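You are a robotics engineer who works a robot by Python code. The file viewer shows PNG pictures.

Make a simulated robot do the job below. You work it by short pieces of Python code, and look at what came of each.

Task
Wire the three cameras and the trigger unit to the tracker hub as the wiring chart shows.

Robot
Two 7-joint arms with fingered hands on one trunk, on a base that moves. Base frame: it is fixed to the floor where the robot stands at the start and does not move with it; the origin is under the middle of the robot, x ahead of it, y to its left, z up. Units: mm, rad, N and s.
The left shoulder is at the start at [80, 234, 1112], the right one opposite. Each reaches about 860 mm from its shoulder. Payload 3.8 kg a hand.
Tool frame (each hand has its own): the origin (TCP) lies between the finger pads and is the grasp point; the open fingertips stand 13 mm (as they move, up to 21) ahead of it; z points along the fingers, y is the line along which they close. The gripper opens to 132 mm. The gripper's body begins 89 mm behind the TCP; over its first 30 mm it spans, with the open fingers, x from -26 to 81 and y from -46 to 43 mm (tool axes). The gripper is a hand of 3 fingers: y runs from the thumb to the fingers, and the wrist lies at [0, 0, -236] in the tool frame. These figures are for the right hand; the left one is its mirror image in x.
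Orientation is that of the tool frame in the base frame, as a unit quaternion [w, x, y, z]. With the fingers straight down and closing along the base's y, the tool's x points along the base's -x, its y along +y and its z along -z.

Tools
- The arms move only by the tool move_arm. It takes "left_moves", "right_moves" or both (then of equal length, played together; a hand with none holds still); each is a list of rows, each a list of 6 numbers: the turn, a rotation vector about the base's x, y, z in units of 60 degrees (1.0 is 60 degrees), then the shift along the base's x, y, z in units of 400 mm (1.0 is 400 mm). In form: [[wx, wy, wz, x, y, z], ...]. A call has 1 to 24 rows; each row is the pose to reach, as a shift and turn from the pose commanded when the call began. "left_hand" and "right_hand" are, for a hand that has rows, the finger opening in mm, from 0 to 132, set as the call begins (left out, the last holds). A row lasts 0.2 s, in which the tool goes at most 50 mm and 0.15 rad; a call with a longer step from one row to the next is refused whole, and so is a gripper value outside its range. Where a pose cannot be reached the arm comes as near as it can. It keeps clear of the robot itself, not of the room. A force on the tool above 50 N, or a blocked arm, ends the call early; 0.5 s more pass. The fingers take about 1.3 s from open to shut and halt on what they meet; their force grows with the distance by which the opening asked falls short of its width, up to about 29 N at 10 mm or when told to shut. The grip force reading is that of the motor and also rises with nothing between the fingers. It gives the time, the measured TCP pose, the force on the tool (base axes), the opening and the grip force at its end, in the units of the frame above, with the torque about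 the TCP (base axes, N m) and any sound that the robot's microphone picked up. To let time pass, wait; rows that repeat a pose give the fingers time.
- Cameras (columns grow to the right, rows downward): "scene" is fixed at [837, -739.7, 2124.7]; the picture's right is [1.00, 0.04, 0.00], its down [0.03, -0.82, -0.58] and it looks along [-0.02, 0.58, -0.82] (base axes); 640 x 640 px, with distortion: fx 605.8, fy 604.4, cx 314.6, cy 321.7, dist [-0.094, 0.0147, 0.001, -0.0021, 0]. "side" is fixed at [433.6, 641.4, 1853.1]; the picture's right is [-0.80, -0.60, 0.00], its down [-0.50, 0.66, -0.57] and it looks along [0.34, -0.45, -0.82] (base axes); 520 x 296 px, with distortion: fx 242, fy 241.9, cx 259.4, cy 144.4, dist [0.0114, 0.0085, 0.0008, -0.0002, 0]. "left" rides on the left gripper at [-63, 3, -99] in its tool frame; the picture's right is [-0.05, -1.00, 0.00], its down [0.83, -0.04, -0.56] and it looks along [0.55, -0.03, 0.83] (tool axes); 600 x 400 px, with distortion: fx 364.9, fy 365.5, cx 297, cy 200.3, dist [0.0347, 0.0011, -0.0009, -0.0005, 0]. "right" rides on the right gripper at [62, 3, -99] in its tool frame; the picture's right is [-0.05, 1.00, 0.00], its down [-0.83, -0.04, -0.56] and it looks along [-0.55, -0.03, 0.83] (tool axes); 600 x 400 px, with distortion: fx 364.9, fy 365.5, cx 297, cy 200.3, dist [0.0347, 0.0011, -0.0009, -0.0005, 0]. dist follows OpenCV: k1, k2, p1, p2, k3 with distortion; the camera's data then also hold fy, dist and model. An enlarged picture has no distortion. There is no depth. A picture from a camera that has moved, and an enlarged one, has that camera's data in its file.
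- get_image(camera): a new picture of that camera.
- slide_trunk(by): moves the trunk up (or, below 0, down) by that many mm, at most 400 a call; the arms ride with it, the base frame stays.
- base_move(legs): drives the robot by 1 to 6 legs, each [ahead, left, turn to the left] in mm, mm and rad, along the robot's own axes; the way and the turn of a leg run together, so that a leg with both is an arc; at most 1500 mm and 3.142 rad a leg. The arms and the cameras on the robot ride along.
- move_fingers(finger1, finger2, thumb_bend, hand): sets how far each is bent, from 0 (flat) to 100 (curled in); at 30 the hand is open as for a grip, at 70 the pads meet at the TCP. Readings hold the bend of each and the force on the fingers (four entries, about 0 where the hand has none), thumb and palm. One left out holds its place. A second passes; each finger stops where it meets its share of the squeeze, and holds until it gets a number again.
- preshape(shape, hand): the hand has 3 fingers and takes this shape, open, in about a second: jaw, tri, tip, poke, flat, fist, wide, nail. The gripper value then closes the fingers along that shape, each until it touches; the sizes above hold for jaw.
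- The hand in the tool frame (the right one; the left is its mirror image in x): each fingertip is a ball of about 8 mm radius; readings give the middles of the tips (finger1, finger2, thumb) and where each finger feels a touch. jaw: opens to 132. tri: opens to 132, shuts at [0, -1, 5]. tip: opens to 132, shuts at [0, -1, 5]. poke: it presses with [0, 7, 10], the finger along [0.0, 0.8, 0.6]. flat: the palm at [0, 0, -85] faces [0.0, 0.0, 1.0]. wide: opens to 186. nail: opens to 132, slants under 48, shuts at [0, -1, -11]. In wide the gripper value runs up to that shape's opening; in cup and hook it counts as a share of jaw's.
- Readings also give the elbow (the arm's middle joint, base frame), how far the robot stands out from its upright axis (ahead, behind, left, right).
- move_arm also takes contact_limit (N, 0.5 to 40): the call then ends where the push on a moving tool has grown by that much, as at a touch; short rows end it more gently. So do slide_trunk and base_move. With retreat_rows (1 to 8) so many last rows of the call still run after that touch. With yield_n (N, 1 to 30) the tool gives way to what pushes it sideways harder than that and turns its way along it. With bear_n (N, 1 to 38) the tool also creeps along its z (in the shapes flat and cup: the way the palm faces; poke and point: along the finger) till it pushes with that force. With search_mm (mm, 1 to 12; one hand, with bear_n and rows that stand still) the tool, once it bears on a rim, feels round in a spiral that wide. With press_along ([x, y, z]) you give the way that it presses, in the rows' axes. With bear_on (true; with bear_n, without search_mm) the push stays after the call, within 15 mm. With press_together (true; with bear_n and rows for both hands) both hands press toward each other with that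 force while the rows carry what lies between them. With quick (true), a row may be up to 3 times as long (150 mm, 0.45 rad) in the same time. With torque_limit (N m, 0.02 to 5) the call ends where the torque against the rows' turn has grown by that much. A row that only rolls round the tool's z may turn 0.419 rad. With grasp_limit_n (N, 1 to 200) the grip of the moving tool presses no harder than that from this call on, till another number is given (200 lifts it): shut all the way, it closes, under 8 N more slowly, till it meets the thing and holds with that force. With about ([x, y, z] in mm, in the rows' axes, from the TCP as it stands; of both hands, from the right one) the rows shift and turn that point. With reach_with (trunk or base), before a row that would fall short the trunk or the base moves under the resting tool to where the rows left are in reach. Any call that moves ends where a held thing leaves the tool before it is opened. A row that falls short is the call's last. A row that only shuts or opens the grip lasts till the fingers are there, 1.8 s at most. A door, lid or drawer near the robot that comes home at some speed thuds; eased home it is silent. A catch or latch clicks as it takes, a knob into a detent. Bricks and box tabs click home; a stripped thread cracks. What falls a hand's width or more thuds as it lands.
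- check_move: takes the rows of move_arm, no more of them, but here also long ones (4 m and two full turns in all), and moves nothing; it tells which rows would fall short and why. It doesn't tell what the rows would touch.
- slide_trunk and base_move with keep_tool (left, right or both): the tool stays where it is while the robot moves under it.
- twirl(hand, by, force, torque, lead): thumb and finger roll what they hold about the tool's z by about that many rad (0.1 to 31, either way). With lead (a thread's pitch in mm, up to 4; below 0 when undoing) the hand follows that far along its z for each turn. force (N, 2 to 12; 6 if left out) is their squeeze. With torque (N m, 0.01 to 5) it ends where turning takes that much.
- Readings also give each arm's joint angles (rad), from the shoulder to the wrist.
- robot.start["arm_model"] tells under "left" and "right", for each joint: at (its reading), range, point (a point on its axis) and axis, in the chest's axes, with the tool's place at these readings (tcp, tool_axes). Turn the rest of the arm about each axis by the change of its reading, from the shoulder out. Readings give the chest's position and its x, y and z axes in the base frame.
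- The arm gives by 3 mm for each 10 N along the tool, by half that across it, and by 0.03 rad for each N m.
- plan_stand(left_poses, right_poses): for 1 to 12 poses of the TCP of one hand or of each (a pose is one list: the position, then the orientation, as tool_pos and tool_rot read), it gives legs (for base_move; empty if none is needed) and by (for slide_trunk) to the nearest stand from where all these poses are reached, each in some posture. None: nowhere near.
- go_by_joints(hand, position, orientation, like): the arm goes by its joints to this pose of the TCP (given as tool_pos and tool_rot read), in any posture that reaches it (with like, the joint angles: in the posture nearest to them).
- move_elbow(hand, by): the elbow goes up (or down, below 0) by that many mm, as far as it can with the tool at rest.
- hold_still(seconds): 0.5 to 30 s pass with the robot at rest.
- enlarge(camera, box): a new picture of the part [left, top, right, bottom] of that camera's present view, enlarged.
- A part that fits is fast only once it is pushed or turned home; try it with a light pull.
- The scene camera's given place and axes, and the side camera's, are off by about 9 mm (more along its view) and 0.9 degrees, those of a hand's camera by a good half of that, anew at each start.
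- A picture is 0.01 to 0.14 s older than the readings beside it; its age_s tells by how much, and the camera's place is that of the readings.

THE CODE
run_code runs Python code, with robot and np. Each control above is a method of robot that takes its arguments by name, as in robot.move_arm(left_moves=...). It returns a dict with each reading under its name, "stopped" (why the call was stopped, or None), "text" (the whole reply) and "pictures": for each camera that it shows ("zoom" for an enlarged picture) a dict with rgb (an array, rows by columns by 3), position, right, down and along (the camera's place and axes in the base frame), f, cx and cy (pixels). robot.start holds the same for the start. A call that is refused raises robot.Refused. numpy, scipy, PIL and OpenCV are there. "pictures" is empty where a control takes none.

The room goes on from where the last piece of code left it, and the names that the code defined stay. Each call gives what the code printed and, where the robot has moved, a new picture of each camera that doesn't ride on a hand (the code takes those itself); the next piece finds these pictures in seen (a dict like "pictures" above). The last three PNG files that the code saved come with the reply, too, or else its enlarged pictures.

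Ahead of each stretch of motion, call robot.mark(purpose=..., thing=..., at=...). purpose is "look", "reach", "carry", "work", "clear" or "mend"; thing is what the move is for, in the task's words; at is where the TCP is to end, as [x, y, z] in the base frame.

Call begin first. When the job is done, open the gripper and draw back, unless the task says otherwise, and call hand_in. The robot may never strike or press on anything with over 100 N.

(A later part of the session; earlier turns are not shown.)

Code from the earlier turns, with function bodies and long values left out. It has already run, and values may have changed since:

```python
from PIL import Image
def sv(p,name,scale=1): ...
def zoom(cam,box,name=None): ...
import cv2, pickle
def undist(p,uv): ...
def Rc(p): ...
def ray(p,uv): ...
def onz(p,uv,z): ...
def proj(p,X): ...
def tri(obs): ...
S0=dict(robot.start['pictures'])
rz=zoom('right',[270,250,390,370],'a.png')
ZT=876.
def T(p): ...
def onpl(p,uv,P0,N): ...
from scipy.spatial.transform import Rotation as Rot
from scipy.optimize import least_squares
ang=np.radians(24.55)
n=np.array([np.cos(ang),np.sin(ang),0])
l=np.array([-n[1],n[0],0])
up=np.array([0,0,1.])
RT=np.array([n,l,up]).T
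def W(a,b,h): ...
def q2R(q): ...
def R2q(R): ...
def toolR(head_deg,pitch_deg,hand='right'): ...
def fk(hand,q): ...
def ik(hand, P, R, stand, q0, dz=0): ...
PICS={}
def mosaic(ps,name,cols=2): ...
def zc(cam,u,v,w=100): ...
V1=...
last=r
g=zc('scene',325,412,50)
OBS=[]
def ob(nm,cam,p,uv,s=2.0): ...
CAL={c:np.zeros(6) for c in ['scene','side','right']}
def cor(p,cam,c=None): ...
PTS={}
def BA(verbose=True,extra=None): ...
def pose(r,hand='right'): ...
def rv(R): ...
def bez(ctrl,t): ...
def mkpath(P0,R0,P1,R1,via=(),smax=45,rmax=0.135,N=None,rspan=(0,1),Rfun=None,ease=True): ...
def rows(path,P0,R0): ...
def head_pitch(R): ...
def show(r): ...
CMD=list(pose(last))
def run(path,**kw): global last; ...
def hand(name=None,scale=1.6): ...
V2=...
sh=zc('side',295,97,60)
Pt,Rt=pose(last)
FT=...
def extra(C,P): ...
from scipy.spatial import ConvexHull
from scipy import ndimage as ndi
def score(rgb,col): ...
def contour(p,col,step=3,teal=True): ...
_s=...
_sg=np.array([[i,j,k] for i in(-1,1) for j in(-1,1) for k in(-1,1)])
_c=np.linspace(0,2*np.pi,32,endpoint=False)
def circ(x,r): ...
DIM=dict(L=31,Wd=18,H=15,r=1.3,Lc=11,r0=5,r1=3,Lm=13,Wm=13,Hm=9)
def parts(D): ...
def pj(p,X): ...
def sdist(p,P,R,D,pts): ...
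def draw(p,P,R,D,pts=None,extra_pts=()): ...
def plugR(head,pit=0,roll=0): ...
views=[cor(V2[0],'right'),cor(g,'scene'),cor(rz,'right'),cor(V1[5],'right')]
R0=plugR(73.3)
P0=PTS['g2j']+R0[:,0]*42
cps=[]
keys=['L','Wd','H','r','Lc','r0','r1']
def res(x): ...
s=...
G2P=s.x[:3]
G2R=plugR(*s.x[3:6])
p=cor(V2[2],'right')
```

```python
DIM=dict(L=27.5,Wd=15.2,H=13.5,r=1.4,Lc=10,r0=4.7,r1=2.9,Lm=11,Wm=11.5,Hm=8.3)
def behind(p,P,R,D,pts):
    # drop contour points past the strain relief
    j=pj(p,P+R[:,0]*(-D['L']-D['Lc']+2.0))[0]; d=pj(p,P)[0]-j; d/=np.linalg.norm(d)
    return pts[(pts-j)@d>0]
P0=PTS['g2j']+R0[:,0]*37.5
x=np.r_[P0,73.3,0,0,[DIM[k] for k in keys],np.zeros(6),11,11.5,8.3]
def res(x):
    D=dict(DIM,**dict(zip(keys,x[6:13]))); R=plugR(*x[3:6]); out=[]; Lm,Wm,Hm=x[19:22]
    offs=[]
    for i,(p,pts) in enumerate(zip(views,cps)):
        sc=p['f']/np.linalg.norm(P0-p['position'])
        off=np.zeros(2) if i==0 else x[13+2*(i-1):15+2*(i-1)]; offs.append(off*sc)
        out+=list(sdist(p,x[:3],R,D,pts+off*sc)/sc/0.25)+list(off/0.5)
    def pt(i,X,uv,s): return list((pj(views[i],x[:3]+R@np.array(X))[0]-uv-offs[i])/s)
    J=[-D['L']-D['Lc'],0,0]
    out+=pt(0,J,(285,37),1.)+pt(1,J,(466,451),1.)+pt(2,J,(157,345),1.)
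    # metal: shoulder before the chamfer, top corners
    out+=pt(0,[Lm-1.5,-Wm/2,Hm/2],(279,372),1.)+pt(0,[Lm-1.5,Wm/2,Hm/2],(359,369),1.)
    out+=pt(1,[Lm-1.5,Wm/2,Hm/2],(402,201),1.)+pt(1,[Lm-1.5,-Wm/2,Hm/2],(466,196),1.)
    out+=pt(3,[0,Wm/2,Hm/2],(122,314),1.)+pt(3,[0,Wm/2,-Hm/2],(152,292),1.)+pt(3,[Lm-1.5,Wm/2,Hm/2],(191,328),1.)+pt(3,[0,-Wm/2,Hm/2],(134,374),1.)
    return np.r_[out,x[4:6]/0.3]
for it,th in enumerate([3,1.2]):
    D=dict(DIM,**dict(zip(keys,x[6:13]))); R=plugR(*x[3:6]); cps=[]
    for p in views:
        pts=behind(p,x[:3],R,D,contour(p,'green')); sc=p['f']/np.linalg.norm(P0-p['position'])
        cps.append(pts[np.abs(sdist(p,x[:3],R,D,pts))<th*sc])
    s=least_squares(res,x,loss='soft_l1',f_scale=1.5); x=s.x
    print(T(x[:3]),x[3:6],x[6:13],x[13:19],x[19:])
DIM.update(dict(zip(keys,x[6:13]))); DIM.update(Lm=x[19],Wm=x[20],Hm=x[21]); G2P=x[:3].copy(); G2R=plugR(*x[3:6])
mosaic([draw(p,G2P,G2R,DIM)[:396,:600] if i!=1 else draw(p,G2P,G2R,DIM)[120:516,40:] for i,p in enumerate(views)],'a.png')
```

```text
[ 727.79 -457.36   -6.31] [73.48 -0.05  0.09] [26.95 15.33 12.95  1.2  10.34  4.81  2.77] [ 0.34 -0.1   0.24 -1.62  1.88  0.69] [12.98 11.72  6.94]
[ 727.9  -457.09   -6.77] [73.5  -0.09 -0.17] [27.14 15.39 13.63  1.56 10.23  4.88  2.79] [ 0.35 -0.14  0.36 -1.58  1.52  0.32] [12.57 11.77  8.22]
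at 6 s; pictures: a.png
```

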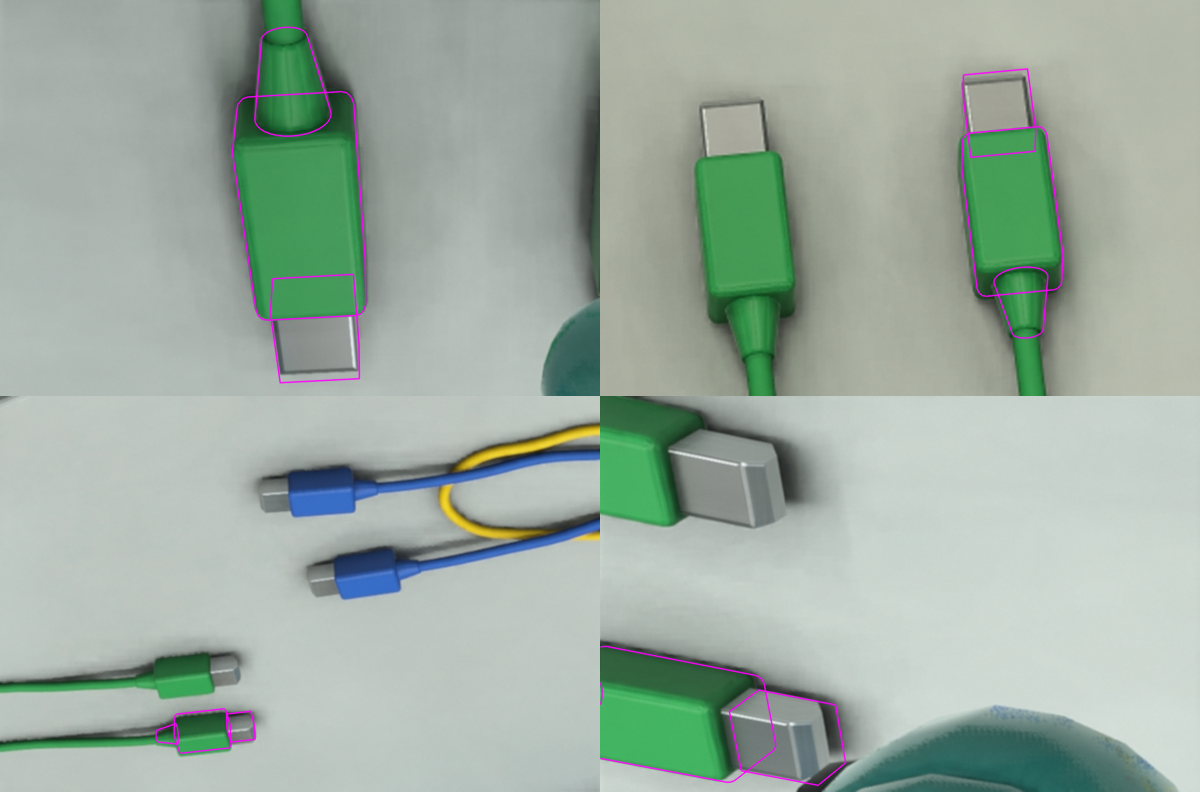

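```python
HT=-12.5   # table top in my h coordinate
def grasp_pose(Pf,head,pitch=12,back=8.5,clear=0.0):
    R=toolR(head,pitch); h=ang+np.radians(head); f=np.array([np.cos(h),np.sin(h),0])
    P=np.array(Pf,float)-f*(back+(R@np.array([-12.2,0,5]))@f)+0.8*R[:,1]
    P[2]=ZT+HT+8+clear-(R@np.array([12.2,0,5.4]))[2]
    return P,R
Pg,Rg=grasp_pose(G2P,73.5); print(T(Pg))
robot.mark(purpose='reach',thing='green lead plug',at=[float(v) for v in Pg])
r=run(mkpath(*CMD,Pg+up*9,Rg,via=[Pg+up*35],smax=25),right_hand=27)
p4=hand('a.png')
V3=[zc('right',290,150,240)]
Pt,Rt=pose(last)
mosaic([draw(cor(V3[0],'right'),G2P,G2R,DIM,extra_pts=[Pt+Rt@np.array(t) for t in last['right_fingertips']])],'b.png',1)
```

```text
[ 721.03 -477.45    3.32]
t 7.6 stop None | T [ 722.93 -475.89   12.7 ] hpr [73.38 12.3   0.21] F [-0.09  0.04  1.2 ] M [ 0.02  0.01 -0.01] w 26.9 gf 0.0
   tips [[11.5, 21.8, 6.1], [-11.4, 23.0, 5.6], [-0.1, -23.0, 3.7]] ff [0.1, 0.0, 0.1, 0.1, 0.0, 0.0] q [1.63, 1.798, -1.379, 1.67, 1.998, -1.255, -2.67] elb [ 419. -565.  303.]
at 8 s; pictures: scene, side, a.png, b.png
```

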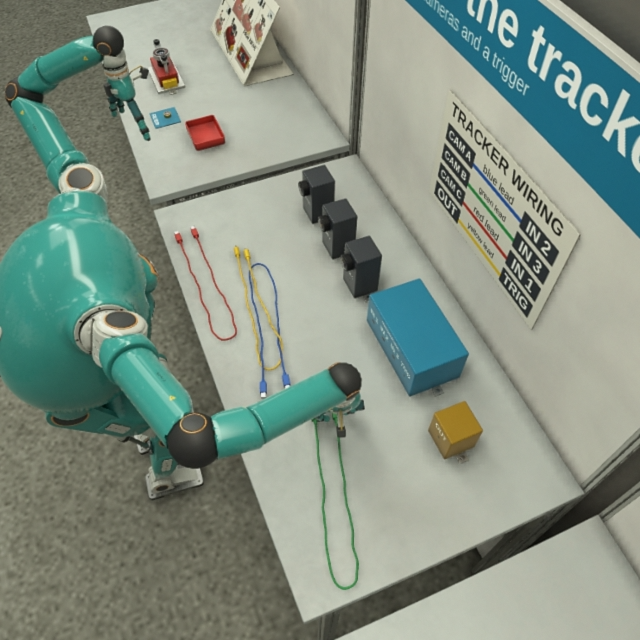

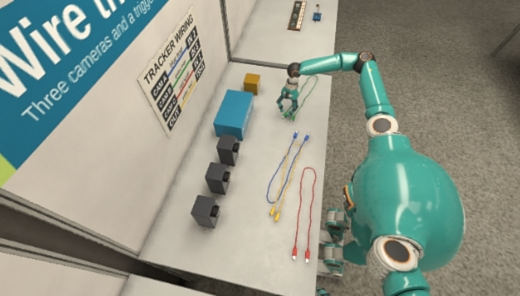

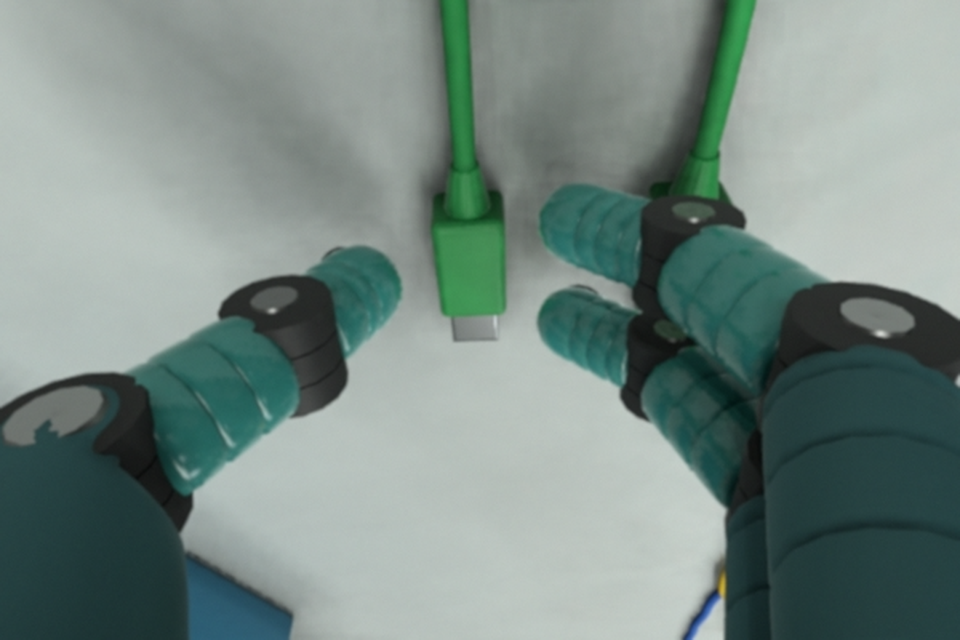

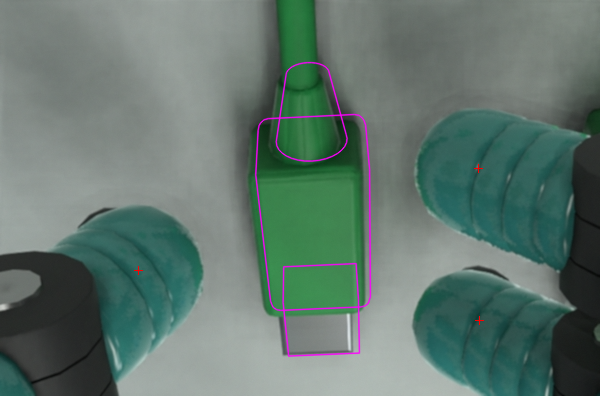

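```python
def hpr_plug(R):
    e=Rot.from_matrix(R).as_euler('ZYX'); return np.array([(np.degrees(e[0]-ang)+180)%360-180,-np.degrees(e[1]),np.degrees(e[2])])
def fitplug(ps,col,P,R,D,sp=(3,3,1.0),sr=(8,0.3,0.3),ths=(4,2,0.9),tips=None,bias=0.0,verbose=True):
    # prior: sp in mm (plug axes), sr in degrees (yaw, pitch, roll); tips: [(view, plug point, uv, sigma px)]
    x=np.zeros(6); allp=[contour(p,col) for p in ps]
    def PR(x): return P+R@x[:3], R@Rot.from_euler('ZYX',np.radians(x[3:])).as_matrix()
    scs=[p['f']/((P-p['position'])@p['along']) for p in ps]
    for th in ths:
        Pc,Rc_=PR(x); cps=[]
        for p,pts,sc in zip(ps,allp,scs):
            pts=behind(p,Pc,Rc_,D,pts); cps.append(pts[np.abs(sdist(p,Pc,Rc_,D,pts))<th*sc])
        def res(x):
            Pc,Rc_=PR(x); out=[]
            for p,pts,sc in zip(ps,cps,scs): out+=list((sdist(p,Pc,Rc_,D,pts)/sc-bias)/0.3)
            for i,X,uv,sg in (tips or []): out+=list((pj(ps[i],Pc+Rc_@np.array(X))[0]-uv)/sg)
            return np.r_[out,x[:3]/np.array(sp),x[3:]/np.array(sr)]
        s=least_squares(res,x+1e-3,loss='soft_l1',f_scale=1.0); x=s.x
    Pc,Rc_=PR(x); sd=np.sqrt(np.diag(np.linalg.inv(s.jac.T@s.jac)))
    if verbose: print('plug',T(Pc),hpr_plug(Rc_),'dx',x,'sd',sd,'n',[len(c) for c in cps],'rms',np.round(np.sqrt(np.mean(s.fun[:len(cps[0])]**2))*0.3,3))
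    return Pc,Rc_,cps
v=cor(V3[0],'right')
Pf,Rf,cp=fitplug([v],'green',G2P,G2R,DIM,sp=(3,3,3))
mosaic([draw(v,Pf,Rf,DIM,cp[0])],'b.png',1)
Pg,Rg=grasp_pose(Pf,hpr_plug(Rf)[0]); Pt,Rt=pose(last)
d=Pg-Pt; print(T(Pg),d@RT)
```

```text
plug [ 729.13 -456.32   -6.6 ] [73.63 -0.14 -0.2 ] dx [ 1.09 -0.97  0.17  0.13  0.05 -0.03] sd [0.2  0.06 0.22 0.16 0.29 0.26] n [193] rms 0.139
[ 722.32 -476.7     3.32] [-0.61 -0.81 -9.38]
at 8 s; pictures: b.png
```

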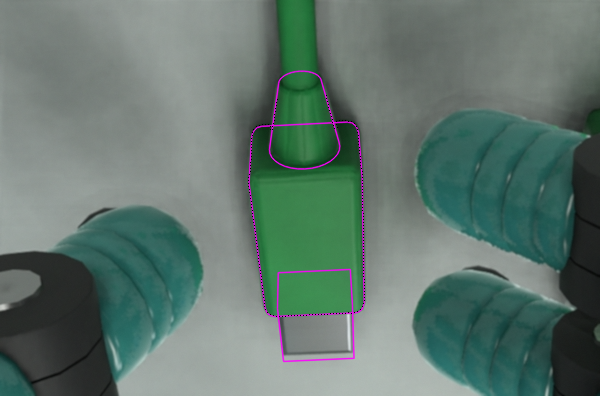

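```python
dxy=np.array([d[0],d[1],0])
path=[(CMD[0]+dxy-up*z,CMD[1]) for z in (4,7,9,10.5,12,13.5)]
r=run(path,contact_limit=2.5)
print(r['text'][:400])
V4=[zc('right',290,170,240)]; v=cor(V4[0],'right')
Pf2,Rf2,cp=fitplug([v],'green',Pf,Rf,DIM,sp=(3,3,3))
Pt,Rt=pose(last)
mosaic([draw(v,Pf2,Rf2,DIM,cp[0],extra_pts=[Pt+Rt@np.array(t) for t in last['right_fingertips']]),zc('side',291,108,45)],'b.png',2)
print([Rf2.T@(Pt+Rt@np.array(t)-Pf2) for t in last['right_fingertips']])
```

```text
t 9.4 stop stopped in row 6 (right hand): the force on the tool changed by as much as was asked; the commanded pose now lies on the row's line, as far along as the tool got | T [ 720.09 -477.78    1.  ] hpr [73.38 12.3   0.21] F [-0.09  0.04 -0.3 ] M [-0.    0.01  0.  ] w 28.3 gf 0.0
   tips [[11.8, 22.9, 5.3], [-11.4, 23.0, 5.6], [-0.1, -23.0, 3.7]] ff [0.0, 0.0, 0.1, 0.0, 0.1, 0.0] q [1.606, 1.798, -1.386, 1.676, 1.995, -1.225, -2.679] elb [ 418. -564.  301.]
time: 9.4
left_tool_pos: [288.2, 573.9, 1129.5]
left_tool_rot: [0.001, -0.376, 0.927, 0.001]
left_ft_force: [-0.1, -0.3, -0.3]
left_moment: [-0.03, 0.01, 0.03]
left_grip_width: 131.9
left_finger_force: 0.0
left_shape: jaw
left_bend: [30.0, 30.0, 30.0]
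left_finger forces: [0.0, 0.2, 0.0, 0.1, 0.0, 0.0]
left_fingertips: [[-11.8, 74.3, 5.8], [11.9, 74.3, 5.5], [-0.4, -74.8, 4.1]]
left_joint angles: [
plug [ 728.62 -455.35   -6.25] [73.65 -0.19 -0.35] dx [ 0.78  0.77  0.35  0.02  0.04 -0.15] sd [0.22 0.07 0.2  0.16 0.28 0.29] n [196] rms 0.174
[array([-34.21,  24.86,  -0.32]), array([-11.5 ,  24.8 ,   4.41]), array([-23.16, -21.13,   3.37])]
at 9 s; pictures: scene, side, b.png
```

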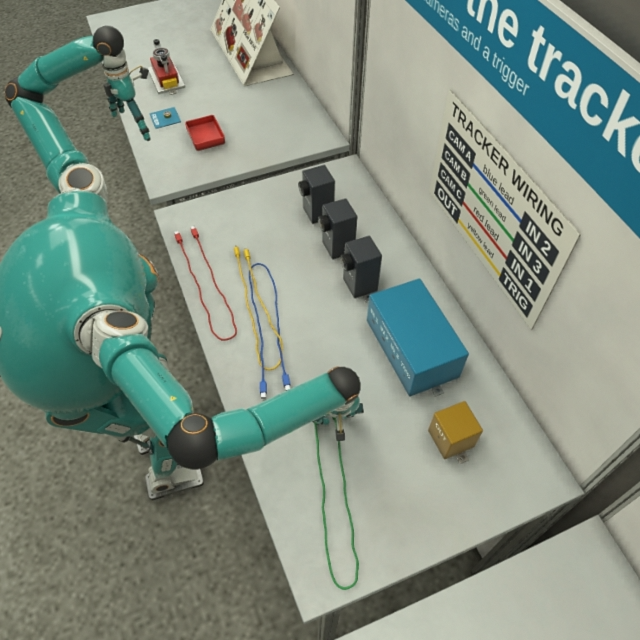

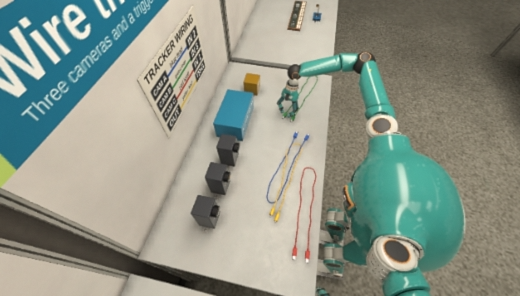

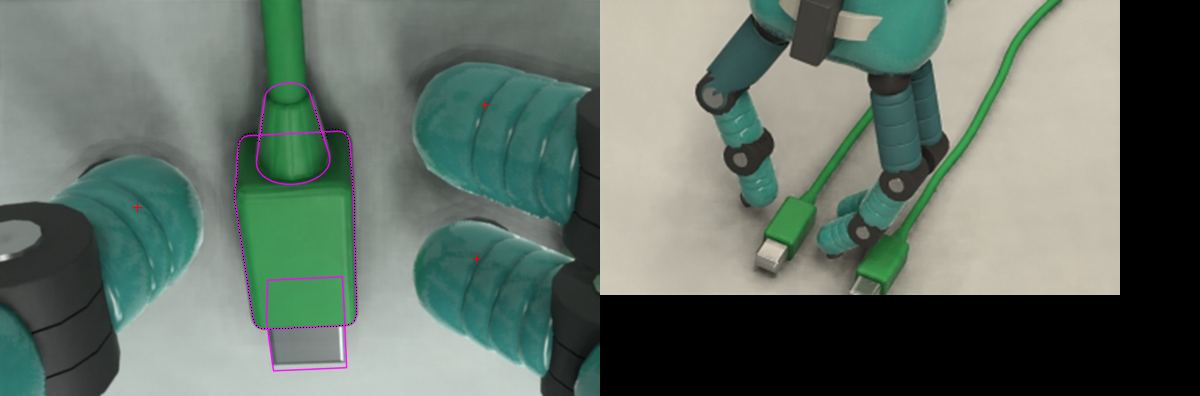

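```python
def zr(u,v,w):
    global cur
    Wd,Hd=600,400; h=w*Hd/Wd
    x0=float(np.clip(u-w/2,0,Wd-w)); y0=float(np.clip(v-h/2,0,Hd-h))
    r=robot.enlarge(camera='right',box=[int(round(x0)),int(round(y0)),int(round(x0+w)),int(round(y0+h))])
    cur=r if 'right_tool_pos' in r else last
    return cor(r['pictures']['zoom'],'right')
v=zr(290,170,240); print('readings with picture:', cur is not last, T(pose(cur)[0]))
sh=Rf2@np.array([2.8,-1.7,0.2])
r=run([(CMD[0]+sh,CMD[1])]*2)
v=zr(290,170,240); Pf2,Rf2,cp=fitplug([v],'green',Pf2,Rf2,DIM,sp=(3,3,3)); Pt,Rt=pose(cur)
print([Rf2.T@(Pt+Rt@np.array(t)-Pf2) for t in cur['right_fingertips']])
```

```text
readings with picture: False [ 720.09 -477.78    1.  ]
t 9.9 stop None | T [ 721.56 -476.47    1.5 ] hpr [73.38 12.3   0.21] F [ 0.07  0.63 -0.6 ] M [-0.02 -0.01  0.02] w 28.3 gf 0.0
   tips [[11.8, 22.9, 5.3], [-11.4, 23.0, 5.6], [-0.1, -23.0, 3.7]] ff [0.1, 0.0, 0.0, 0.0, 0.0, 0.0] q [1.607, 1.791, -1.384, 1.672, 1.993, -1.227, -2.674] elb [ 422. -562.  300.]
plug [ 728.74 -456.68   -6.23] [73.67 -0.24 -0.45] dx [-1.24 -0.48  0.01  0.01  0.05 -0.1 ] sd [0.2  0.06 0.19 0.16 0.29 0.27] n [201] rms 0.179
[array([-31.3 ,  24.3 ,   0.19]), array([-8.59, 24.23,  4.93]), array([-20.26, -21.7 ,   3.8 ])]
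at 10 s; pictures: scene, side, 058_zoom.png, 060_zoom.png
```

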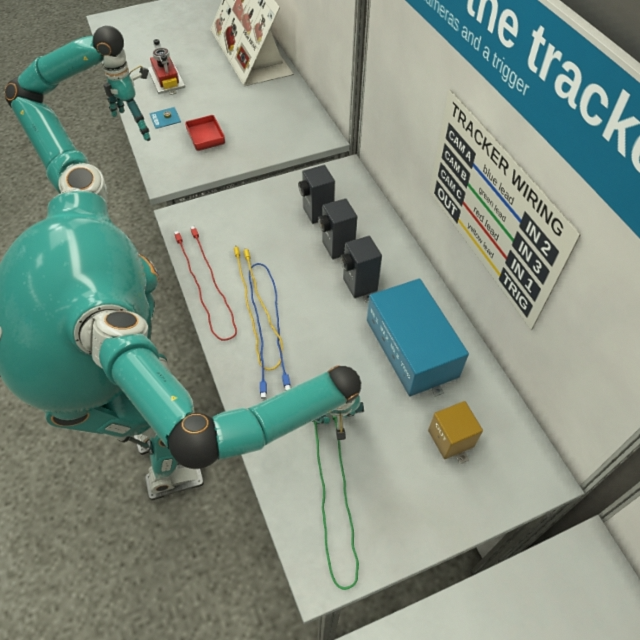

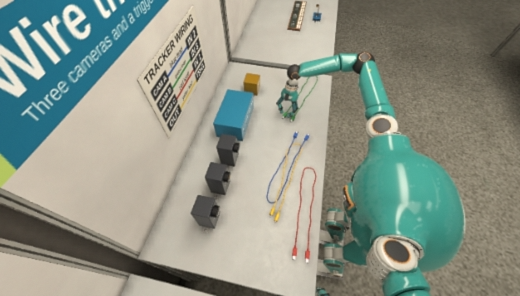

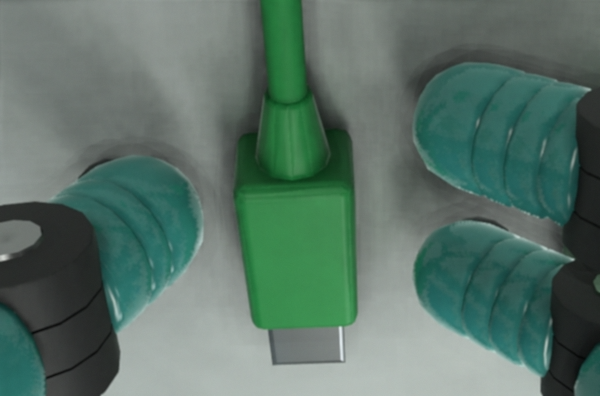

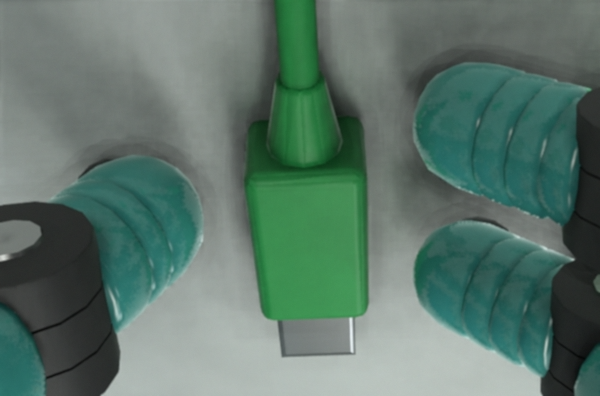

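```python
r=run([(CMD[0],CMD[1])]*2,right_hand=6)
print(r['text'][r['text'].find('right_tool_pos'):][:700])
v=zr(290,170,240); Pf3,Rf3,cp=fitplug([v],'green',Pf2,Rf2,DIM,sp=(3,3,3),sr=(10,5,5)); Pt,Rt=pose(last)
print([Rf3.T@(Pt+Rt@np.array(t)-Pf3) for t in last['right_fingertips']])
mosaic([draw(v,Pf3,Rf3,DIM,cp[0]),zc('side',291,108,45)],'b.png',2)
```

```text
t 11.4 stop None | T [ 721.61 -476.61    1.9 ] hpr [73.38 12.3   0.21] F [-0.79 -0.52  1.1 ] M [0.02 0.01 0.  ] w 10.1 gf 12.6
   tips [[11.6, 12.2, 5.3], [-11.0, 15.1, 5.8], [-0.5, -11.5, 3.3]] ff [6.6, 5.8, 0.0, 0.0, 12.2, 0.1] q [1.607, 1.791, -1.384, 1.672, 1.993, -1.227, -2.674] elb [ 421. -565.  298.]
   right_touch [[8.8, 7.7, 7.0], [-11.2, 9.0, 6.9], [0.3, -6.1, 4.0]]
right_tool_pos: [854.4, -133.7, 877.9]
right_tool_rot: [-0.069, 0.75, -0.653, -0.082]
right_ft_force: [-0.5, -0.8, 1.1]
right_mean force: [0.26, 0.04, 0.89]
right_moment: [0.01, 0.02, 0.0]
right_grip_width: 10.1
right_finger_force: 12.6
right_shape: tip
right_bend: [68.0, 66.0, 67.0]
right_finger forces: [6.6, 5.8, 0.0, 0.0, 12.2, 0.1]
right_fingertips: [[11.6, 12.2, 5.3], [-11.0, 15.1, 5.8], [-0.5, -11.5, 3.3]]
right_touch: [[8.8, 7.7, 7.0], [-11.2, 9.0, 6.9], [0.3, -6.1, 4.0]]
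right_joint angles: [1.607, 1.791, -1.384, 1.672, 1.993, -1.227, -2.674]
right_elbow: [617.5, -338.8, 1173.5]
right joints allow a turn about the tool's z of: [5.585, -0.349]
trunk travel left (down, up): [-401.0, 81
plug [ 729.15 -456.34   -5.2 ] [68.47  0.4  -4.9 ] dx [ 0.44 -0.31  1.04 -5.21 -0.6  -4.42] sd [0.65 0.13 0.39 0.35 1.85 1.14] n [94] rms 0.108
[array([-32.84,  10.86,   0.65]), array([-10.95,  15.26,   5.23]), array([-19.42, -12.08,   3.06])]
at 11 s; pictures: scene, side, b.png
```

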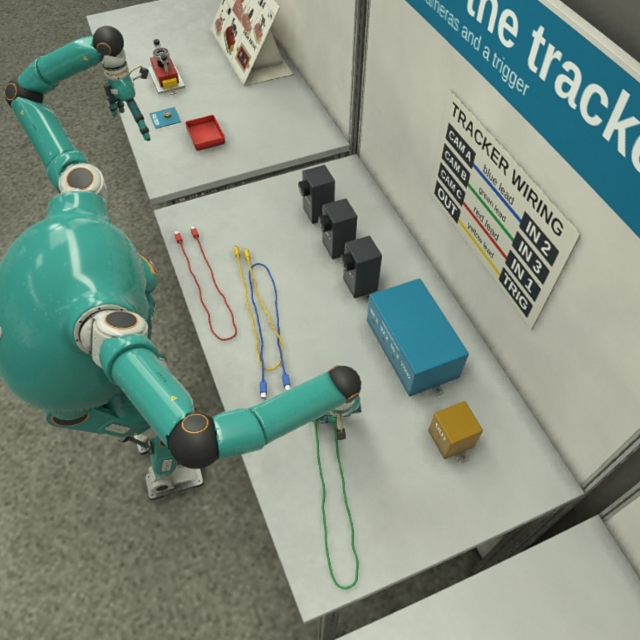

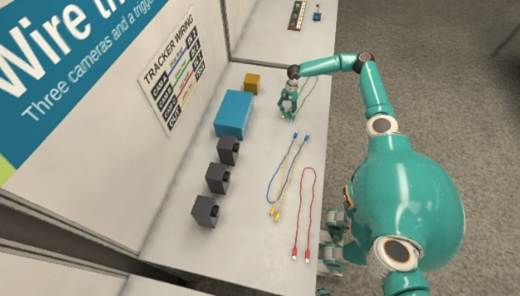

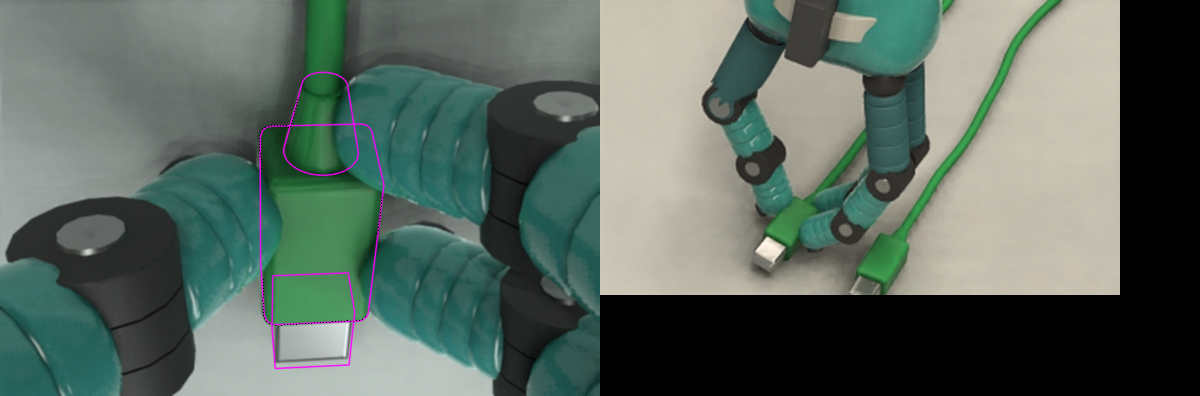

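```python
def inhand(Pp,Rp,r=None):
    Pt,Rt=pose(r or last); return Rt.T@(Pp-Pt), Rt.T@Rp
def tool_for(Pp,Rp,IH):
    Rt=Rp@IH[1].T; return Pp-Rt@IH[0], Rt
def plug_now(IH,r=None):
    Pt,Rt=pose(r or last); return Pt+Rt@IH[0], Rt@IH[1]
IH=inhand(Pf3,Rf3); print(IH[0])
port=PTS['IN3'].copy()
Pt1,Rt1=tool_for(port-n*(12.5+16),plugR(0),IH); print(T(Pt1),head_pitch(Rt1))
robot.mark(purpose='carry',thing='green lead plug to IN 3',at=[float(v) for v in tool_for(port,plugR(0),IH)[0]])
path=mkpath(*CMD,Pt1,Rt1,via=[CMD[0]+up*70,Pt1-n*60+up*15],smax=30,rmax=0.12,rspan=(0.1,0.95))
print(len(path))
r=run(path+[path[-1]])
p5=hand('a.png')
v=zr(297,205,240); Pp,Rp=plug_now(IH)
Pp,Rp,cp=fitplug([v],'green',Pp,Rp,DIM,sp=(3,3,3),sr=(10,8,8))
mosaic([draw(v,Pp,Rp,DIM,cp[0],extra_pts=[port]),v],'b.png',2)
```

```text
[-19.57  -1.45  11.53]
[ 850.56 -405.85   38.89] (np.float64(4.935255211198259), np.float64(12.36777475107956), np.float64(5.1214892229534215))
13
t 14.4 stop None | T [ 852.06 -405.47   38.9 ] hpr [ 4.87 12.11  4.81] F [ 0.07 -0.58  0.5 ] M [0.01 0.04 0.  ] w 9.7 gf 11.7
   tips [[11.6, 12.2, 5.3], [-11.0, 15.1, 5.8], [-0.5, -11.5, 3.3]] ff [5.8, 4.9, 0.0, 0.1, 10.6, 0.1] q [1.827, 1.461, -1.381, 1.464, 1.77, -1.279, -1.243] elb [ 517. -518.  282.]
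   right_touch [[8.2, 8.3, 6.1], [-11.1, 9.2, 6.2], [-0.3, -5.5, 4.0]]
plug [ 873.65 -402.64   30.65] [-0.46  1.05 -2.32] dx [ 0.05  1.85 -0.96 -0.42 -1.27 -1.98] sd [0.72 0.11 0.41 0.54 2.15 1.32] n [92] rms 0.115
at 14 s; pictures: scene, side, a.png, b.png
```

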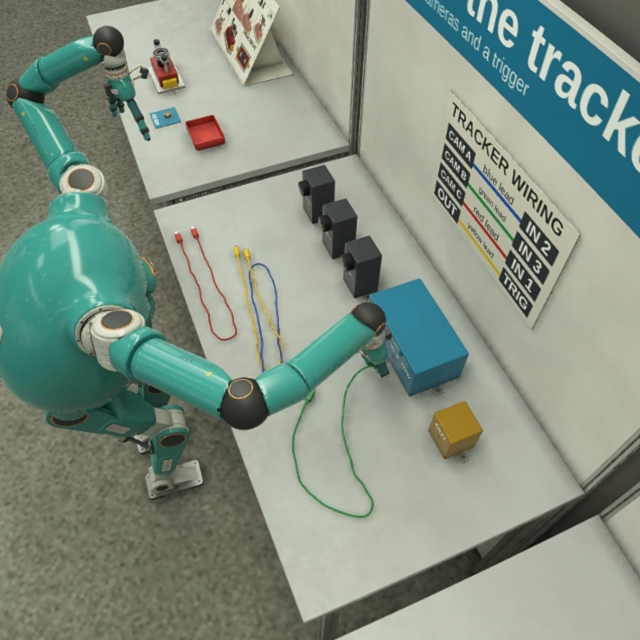

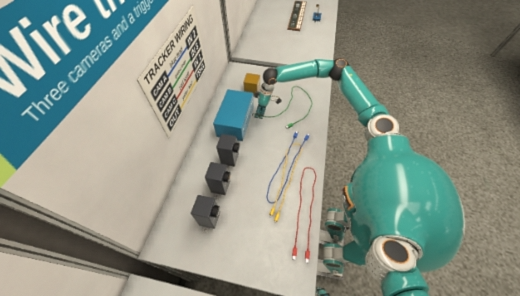

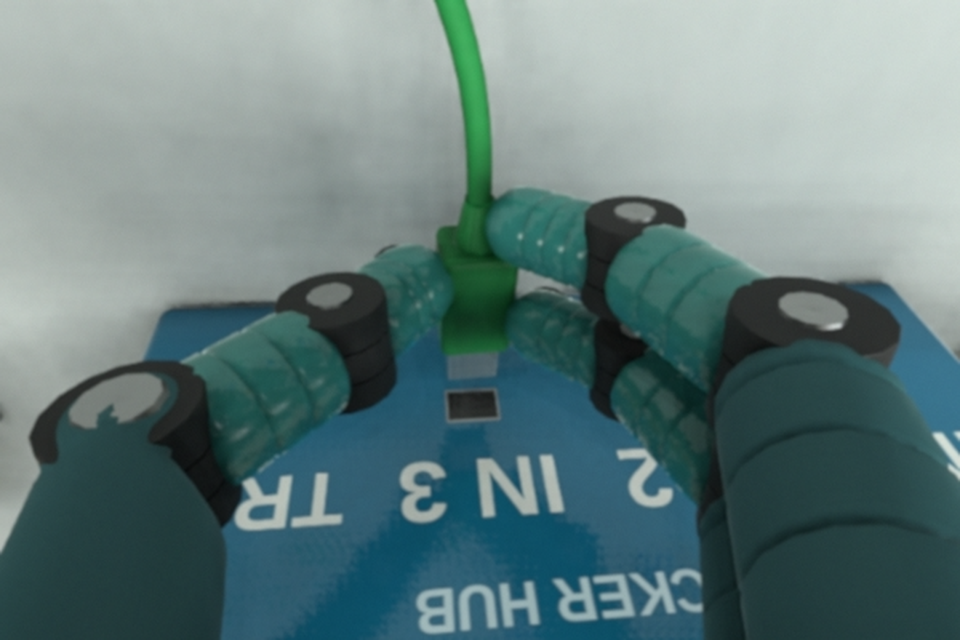

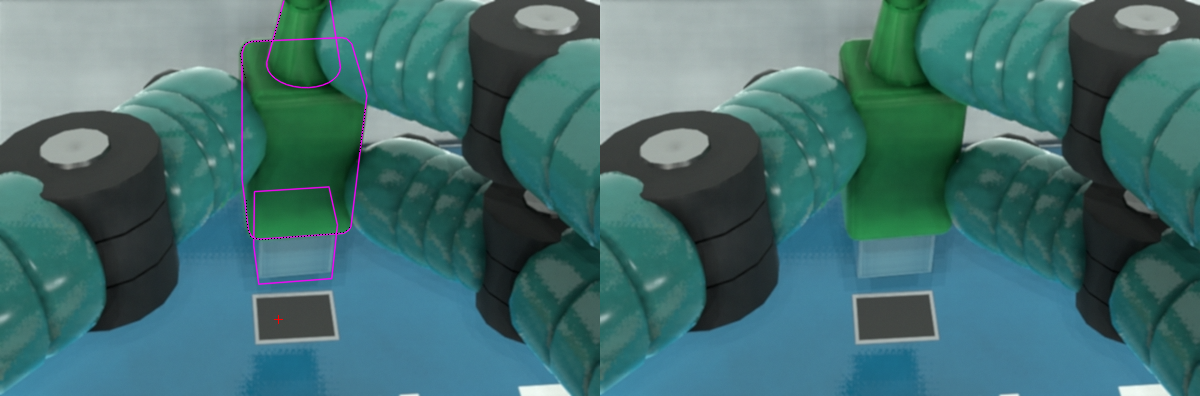

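```python
va=zr(296,235,100); vb=zr(297,160,130)
u=proj(cor(S0['scene'],'scene'),port-n*15)[0]; vs=cor(zc('scene',u[0],u[1],40),'scene')
u=proj(cor(S0['side'],'side'),port-n*15)[0]; vd=cor(zc('side',u[0],u[1],36),'side')
Image.fromarray(np.hstack([cv2.resize(np.asarray(va['rgb']).astype(np.uint8),None,fx=2,fy=2,interpolation=cv2.INTER_CUBIC)])).save('a.png')
mosaic([vb,vd],'b.png'); mosaic([vs,draw(vs,Pp,Rp,DIM,extra_pts=[port])],'c.png')
```

```text
at 14 s; pictures: a.png, b.png, c.png
```

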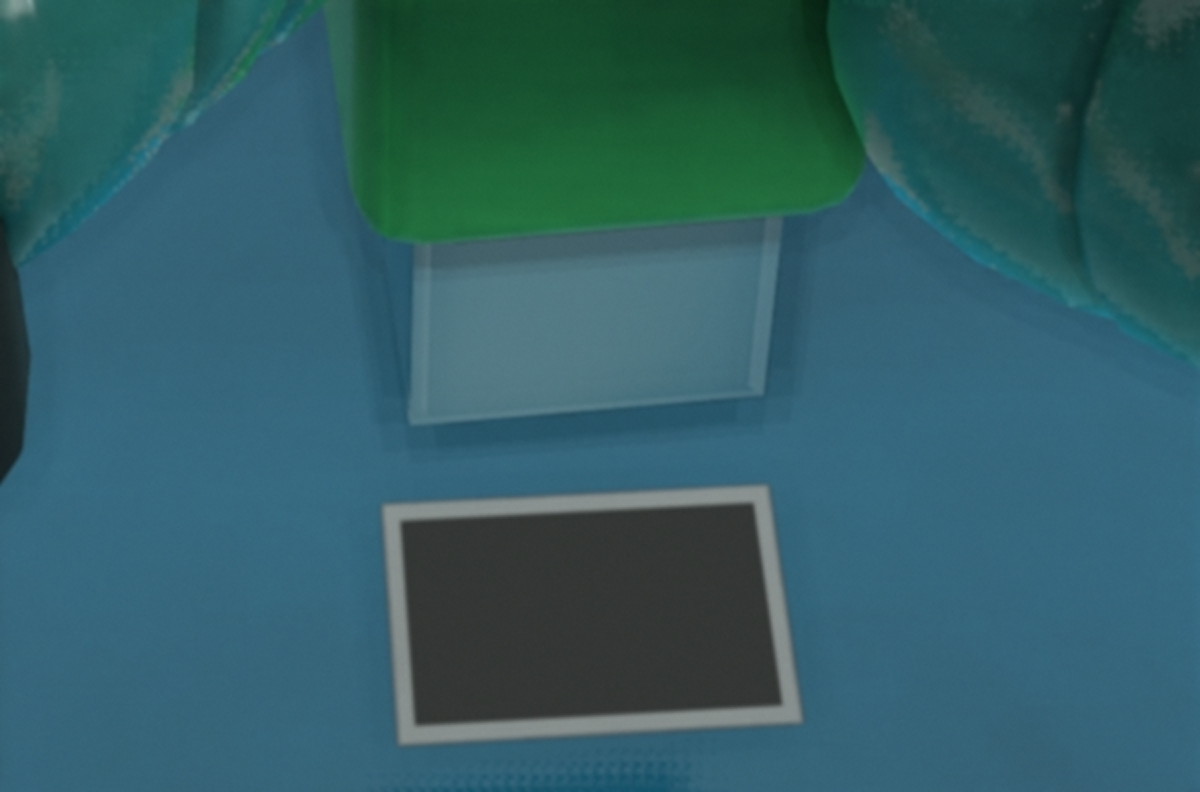

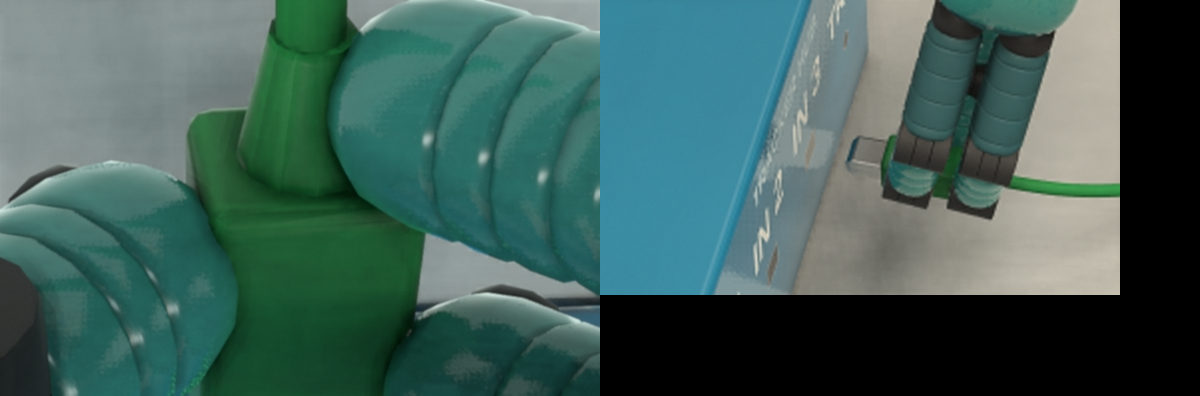

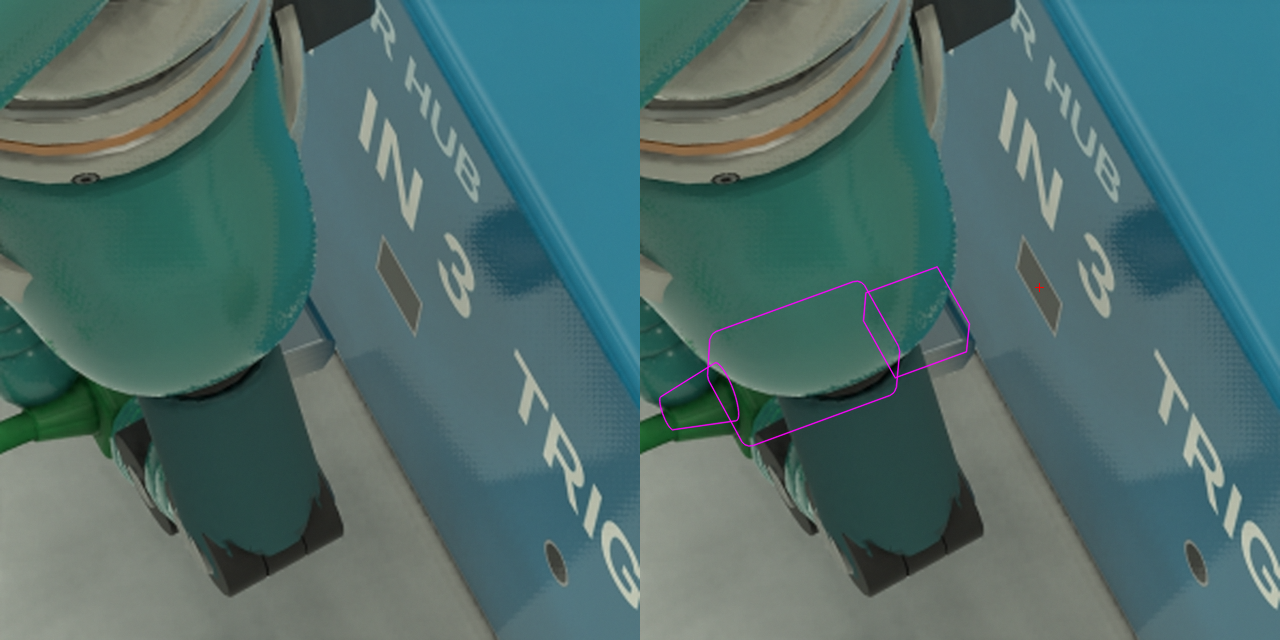

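```python
def quad_centre(c):
    c=np.array(c,float); h=np.c_[c,np.ones(4)]; x=np.cross(np.cross(h[0],h[2]),np.cross(h[1],h[3])); return x[:2]/x[2]
def uncor(p,cam):
    c=CAL[cam]; R0=Rc(p)@Rot.from_rotvec(c[3:]).as_matrix().T
    q=dict(p); q['position']=p['position']-R0@c[:3]; q['right'],q['down'],q['along']=R0.T; return q
oc=(np.array([(382,504),(769,485),(802,722),(398,745)])+0.5)/2-0.5
va_raw=uncor(va,'right'); vb_raw=uncor(vb,'right'); v_raw=uncor(v,'right')
ob('IN3','right',va_raw,quad_centre(oc),1)
ob('IN3','side',uncor(vd,'side'),(210.5,151),1.5); ob('IN2','side',uncor(vd,'side'),(173.5,264),1.5); ob('TRIG','side',uncor(vd,'side'),(246.5,40),1.5)
VIEWC={}
def vkey(p): return tuple(np.round(p['position'],0))
def BA2(verbose=True):
    names=sorted({o[0] for o in OBS if sum(x[0]==o[0] for x in OBS)>1 or o[0] in('CA','OUT')})
    obs=[o for o in OBS if o[0] in names]
    vk=sorted({vkey(o[2]) for o in obs if o[1]=='right'})
    cams=['scene','side','right']; U=np.array([1,1,1,.001,.001,.001]); nv=len(vk); o0=18+6*nv
    X0=[PTS[k] if k in PTS else [onpl(cor(o[2],o[1]),o[3],PTS['CB'],n) for o in obs if o[0]==k][0] for k in names]
    def unpack(x): return {c:x[6*i:6*i+6]*U for i,c in enumerate(cams)},{k:x[18+6*i:24+6*i]*U for i,k in enumerate(vk)},{k:x[o0+3*i:o0+3+3*i] for i,k in enumerate(names)}
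    def res(x):
        C,V,P=unpack(x); out=[]
        for nm,cam,p,uv,s in obs:
            q=cor(p,cam,C[cam]+(V[vkey(p)] if cam=='right' else 0))
            out+=list(((proj(q,P[nm]) if 'dist' in q else pj(q,P[nm]))[0]-uv)/s)
        for c in cams:
            k=1 if c!='right' else 0.55
            out+=list(C[c][:3]/(np.array([6,6,10])*k))+list(C[c][3:]/(0.010*k))
        for k in vk: out+=list(V[k][:3]/0.6)+list(V[k][3:]/0.0025)
        ports=[k for k in ['IN1','IN2','IN3','TRIG','CA','CB','CC','OUT'] if k in P]
        zs=np.array([P[k][2] for k in ports]); out+=list((zs-zs.mean())/0.1)
        ab=np.array([T(P[k])[:2] for k in ports]); out+=list((ab[:,0]-np.polyval(np.polyfit(ab[:,1],ab[:,0],1),ab[:,1]))/0.15)
        bs=np.array([P[k]@l for k in('IN1','IN2','IN3','TRIG')]); out+=list(np.diff(bs,2)/0.1)
        zs=np.array([P[k][2] for k in ['g1j','g2j','y1j','y2j'] if k in P]); out+=list((zs-zs.mean())/1.0)
        out+=list(extra(C,P)*np.array(0.6))
        return np.array(out)
    x0=np.r_[np.concatenate([CAL[c]/U for c in cams]),np.concatenate([VIEWC.get(k,np.zeros(6))/U for k in vk]),np.concatenate(X0)]
    s=least_squares(res,x0,loss='soft_l1',f_scale=2,max_nfev=25)
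    C,V,P=unpack(s.x); CAL.update(C); PTS.update(P); VIEWC.update(V)
    sd=np.sqrt(np.diag(np.linalg.inv(s.jac.T@s.jac)))
    if verbose:
        for i,c in enumerate(cams): print(c,C[c][:3],np.degrees(C[c][3:]),'sd',sd[6*i:6*i+6])
        for k in vk: print('view',V[k][:3],np.degrees(V[k][3:]))
        for i,k in enumerate(names): print(k,T(P[k]),sd[o0+3*i:o0+3+3*i],[round(float(np.linalg.norm(s.fun[2*j:2*j+2])),1) for j,o in enumerate(obs) if o[0]==k])
import time; t0=time.time(); BA2(); print(time.time()-t0)
```

```text
scene [ 4.06  4.47 -9.72] [-0.44 -0.37 -0.01] sd [4.82 4.   4.82 2.65 3.28 2.74]
side [0.76 3.62 3.18] [ 0.07 -0.5   0.13] sd [5.04 5.14 6.79 4.26 4.23 5.15]
right [ 0.01  3.26 -0.44] [ 0.1   0.12 -0.46] sd [0.69 0.82 1.71 2.05 2.19 2.47]
view [-0.07  0.04 -0.02] [-0.   -0.05  0.04]
view [ 0.34 -0.09  0.38] [ 0.04  0.13 -0.04]
view [ 0.19  0.4  -0.17] [-0.04  0.02 -0.07]
view [-0.41 -0.03  0.  ] [ 0.01 -0.06  0.01]
CA [897.27 145.44  30.87] [1.44 2.17 1.48] [0.4]
CB [898.28   0.57  30.89] [1.11 1.51 1.48] [0.2, 1.1]
CC [ 899.24 -144.6    30.88] [0.94 1.09 1.48] [0.6, 1.0, 0.4]
IN1 [ 900.24 -292.42   30.88] [0.9  0.91 1.47] [0.4, 1.0, 0.2]
IN2 [ 900.64 -347.38   30.88] [0.91 0.87 1.48] [0.1, 0.3, 0.9]
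IN3 [ 900.97 -402.34   30.86] [0.95 0.87 1.47] [0.3, 0.4, 0.1, 1.0]
TRIG [ 901.35 -457.3    30.87] [1.01 0.92 1.48] [0.4, 0.5]
b1j [ 599.51 -322.66   -4.04] [0.84 0.93 1.53] [0.4, 0.2, 0.1]
b2j [ 652.95 -324.08   -3.47] [0.8  0.88 1.52] [0.6, 0.3, 0.1, 0.4]
cAFR [902.16 116.69 122.86] [1.75 3.41 3.55] [0.3, 0.6]
cCFR [ 901.6  -180.17  126.9 ] [1.44 1.4  1.94] [0.1, 1.1, 0.3]
g1j [ 671.22 -479.37   -5.79] [0.83 1.04 1.61] [0.3, 0.6, 2.2, 0.4]
g2j [ 717.2  -492.91   -5.48] [0.82 1.04 1.69] [0.8, 0.4, 0.8, 0.4]
hFL [ 902.69 -255.51   94.29] [1.57 1.31 2.02] [0.5, 0.8, 0.2]
hFR [ 902.96 -495.17   97.22] [1.67 2.25 3.66] [0.0, 0.0]
y1j [661.15  61.13  -6.55] [1.25 1.49 1.72] [0.7, 3.5, 1.0]
y2j [683.94  41.85  -5.16] [1.18 1.43 1.69] [0.2, 3.9, 0.4]
19.062986612319946
at 14 s; pictures: none, as the robot has not moved
```

```python
HEAD=0.39
nn=plugR(HEAD)[:,0]; ll=plugR(HEAD)[:,1]
def corv(p): return cor(p,'right',CAL['right']+VIEWC.get(vkey(p),np.zeros(6)))
A,B=corv(va_raw),corv(vb_raw); port=PTS['IN3']
print('outer',[(onpl(A,u,port,nn)-port)@plugR(HEAD) for u in oc])
ic=(np.array([(401,521),(754,503),(782,704),(416,725)])+0.5)/2-0.5
print('inner',[(onpl(A,u,port,nn)-port)@plugR(HEAD) for u in ic])
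h2=lambda u:(np.array(u,float)+0.5)/2-0.5
LS=DIM['Lm']-1.5
tips=[(0,[LS,-DIM['Wm']/2,DIM['Hm']/2],h2((409,424)),0.7),(0,[LS,DIM['Wm']/2,DIM['Hm']/2],h2((764,394)),0.7),(1,[-DIM['L']-DIM['Lc'],0,DIM['r1']],np.array((312,56)),3)]
Pp2,Rp2,cp=fitplug([A,B],'green',Pp,Rp,DIM,sp=(3,3,3),sr=(10,8,8),tips=tips)
tip=Pp2+Rp2[:,0]*DIM['Lm']; print('tip rel port',(tip-port)@plugR(HEAD))
S_=cor(uncor(vs,'scene'),'scene') if False else None
mosaic([draw(A,Pp2,Rp2,DIM,cp[0]),draw(B,Pp2,Rp2,DIM,cp[1])],'a.png')
def relview(p,Pp,Rp,port,uv):
    q=dict(p); d=np.array(uv)-pj(p,port)[0]; q['cx']+=d[0]; q['cy']+=d[1]; return draw(q,Pp,Rp,DIM)
mosaic([relview(vs,Pp2,Rp2,port,(399,285))[150:546,:600],cv2.resize(relview(vd,Pp2,Rp2,port,(210.5,151))[70:268,170:470],None,fx=2,fy=2)],'b.png')
```

```text
outer [array([ 0.  , -7.15, -5.34]), array([ 0.  ,  7.16, -5.29]), array([-0.  ,  7.1 ,  5.29]), array([-0.  , -7.16,  5.3 ])]
inner [array([-0.  , -6.5 , -4.51]), array([ 0.  ,  6.51, -4.49]), array([-0.  ,  6.49,  4.48]), array([-0.  , -6.49,  4.5 ])]
plug [ 873.46 -403.43   30.71] [-0.53  0.26 -3.01] dx [-0.18 -0.79  0.02 -0.04  0.79 -0.7 ] sd [0.22 0.05 0.2  0.1  0.25 0.35] n [101, 104] rms 0.049
tip rel port [-14.95  -1.11  -0.1 ]
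at 14 s; pictures: a.png, b.png
```

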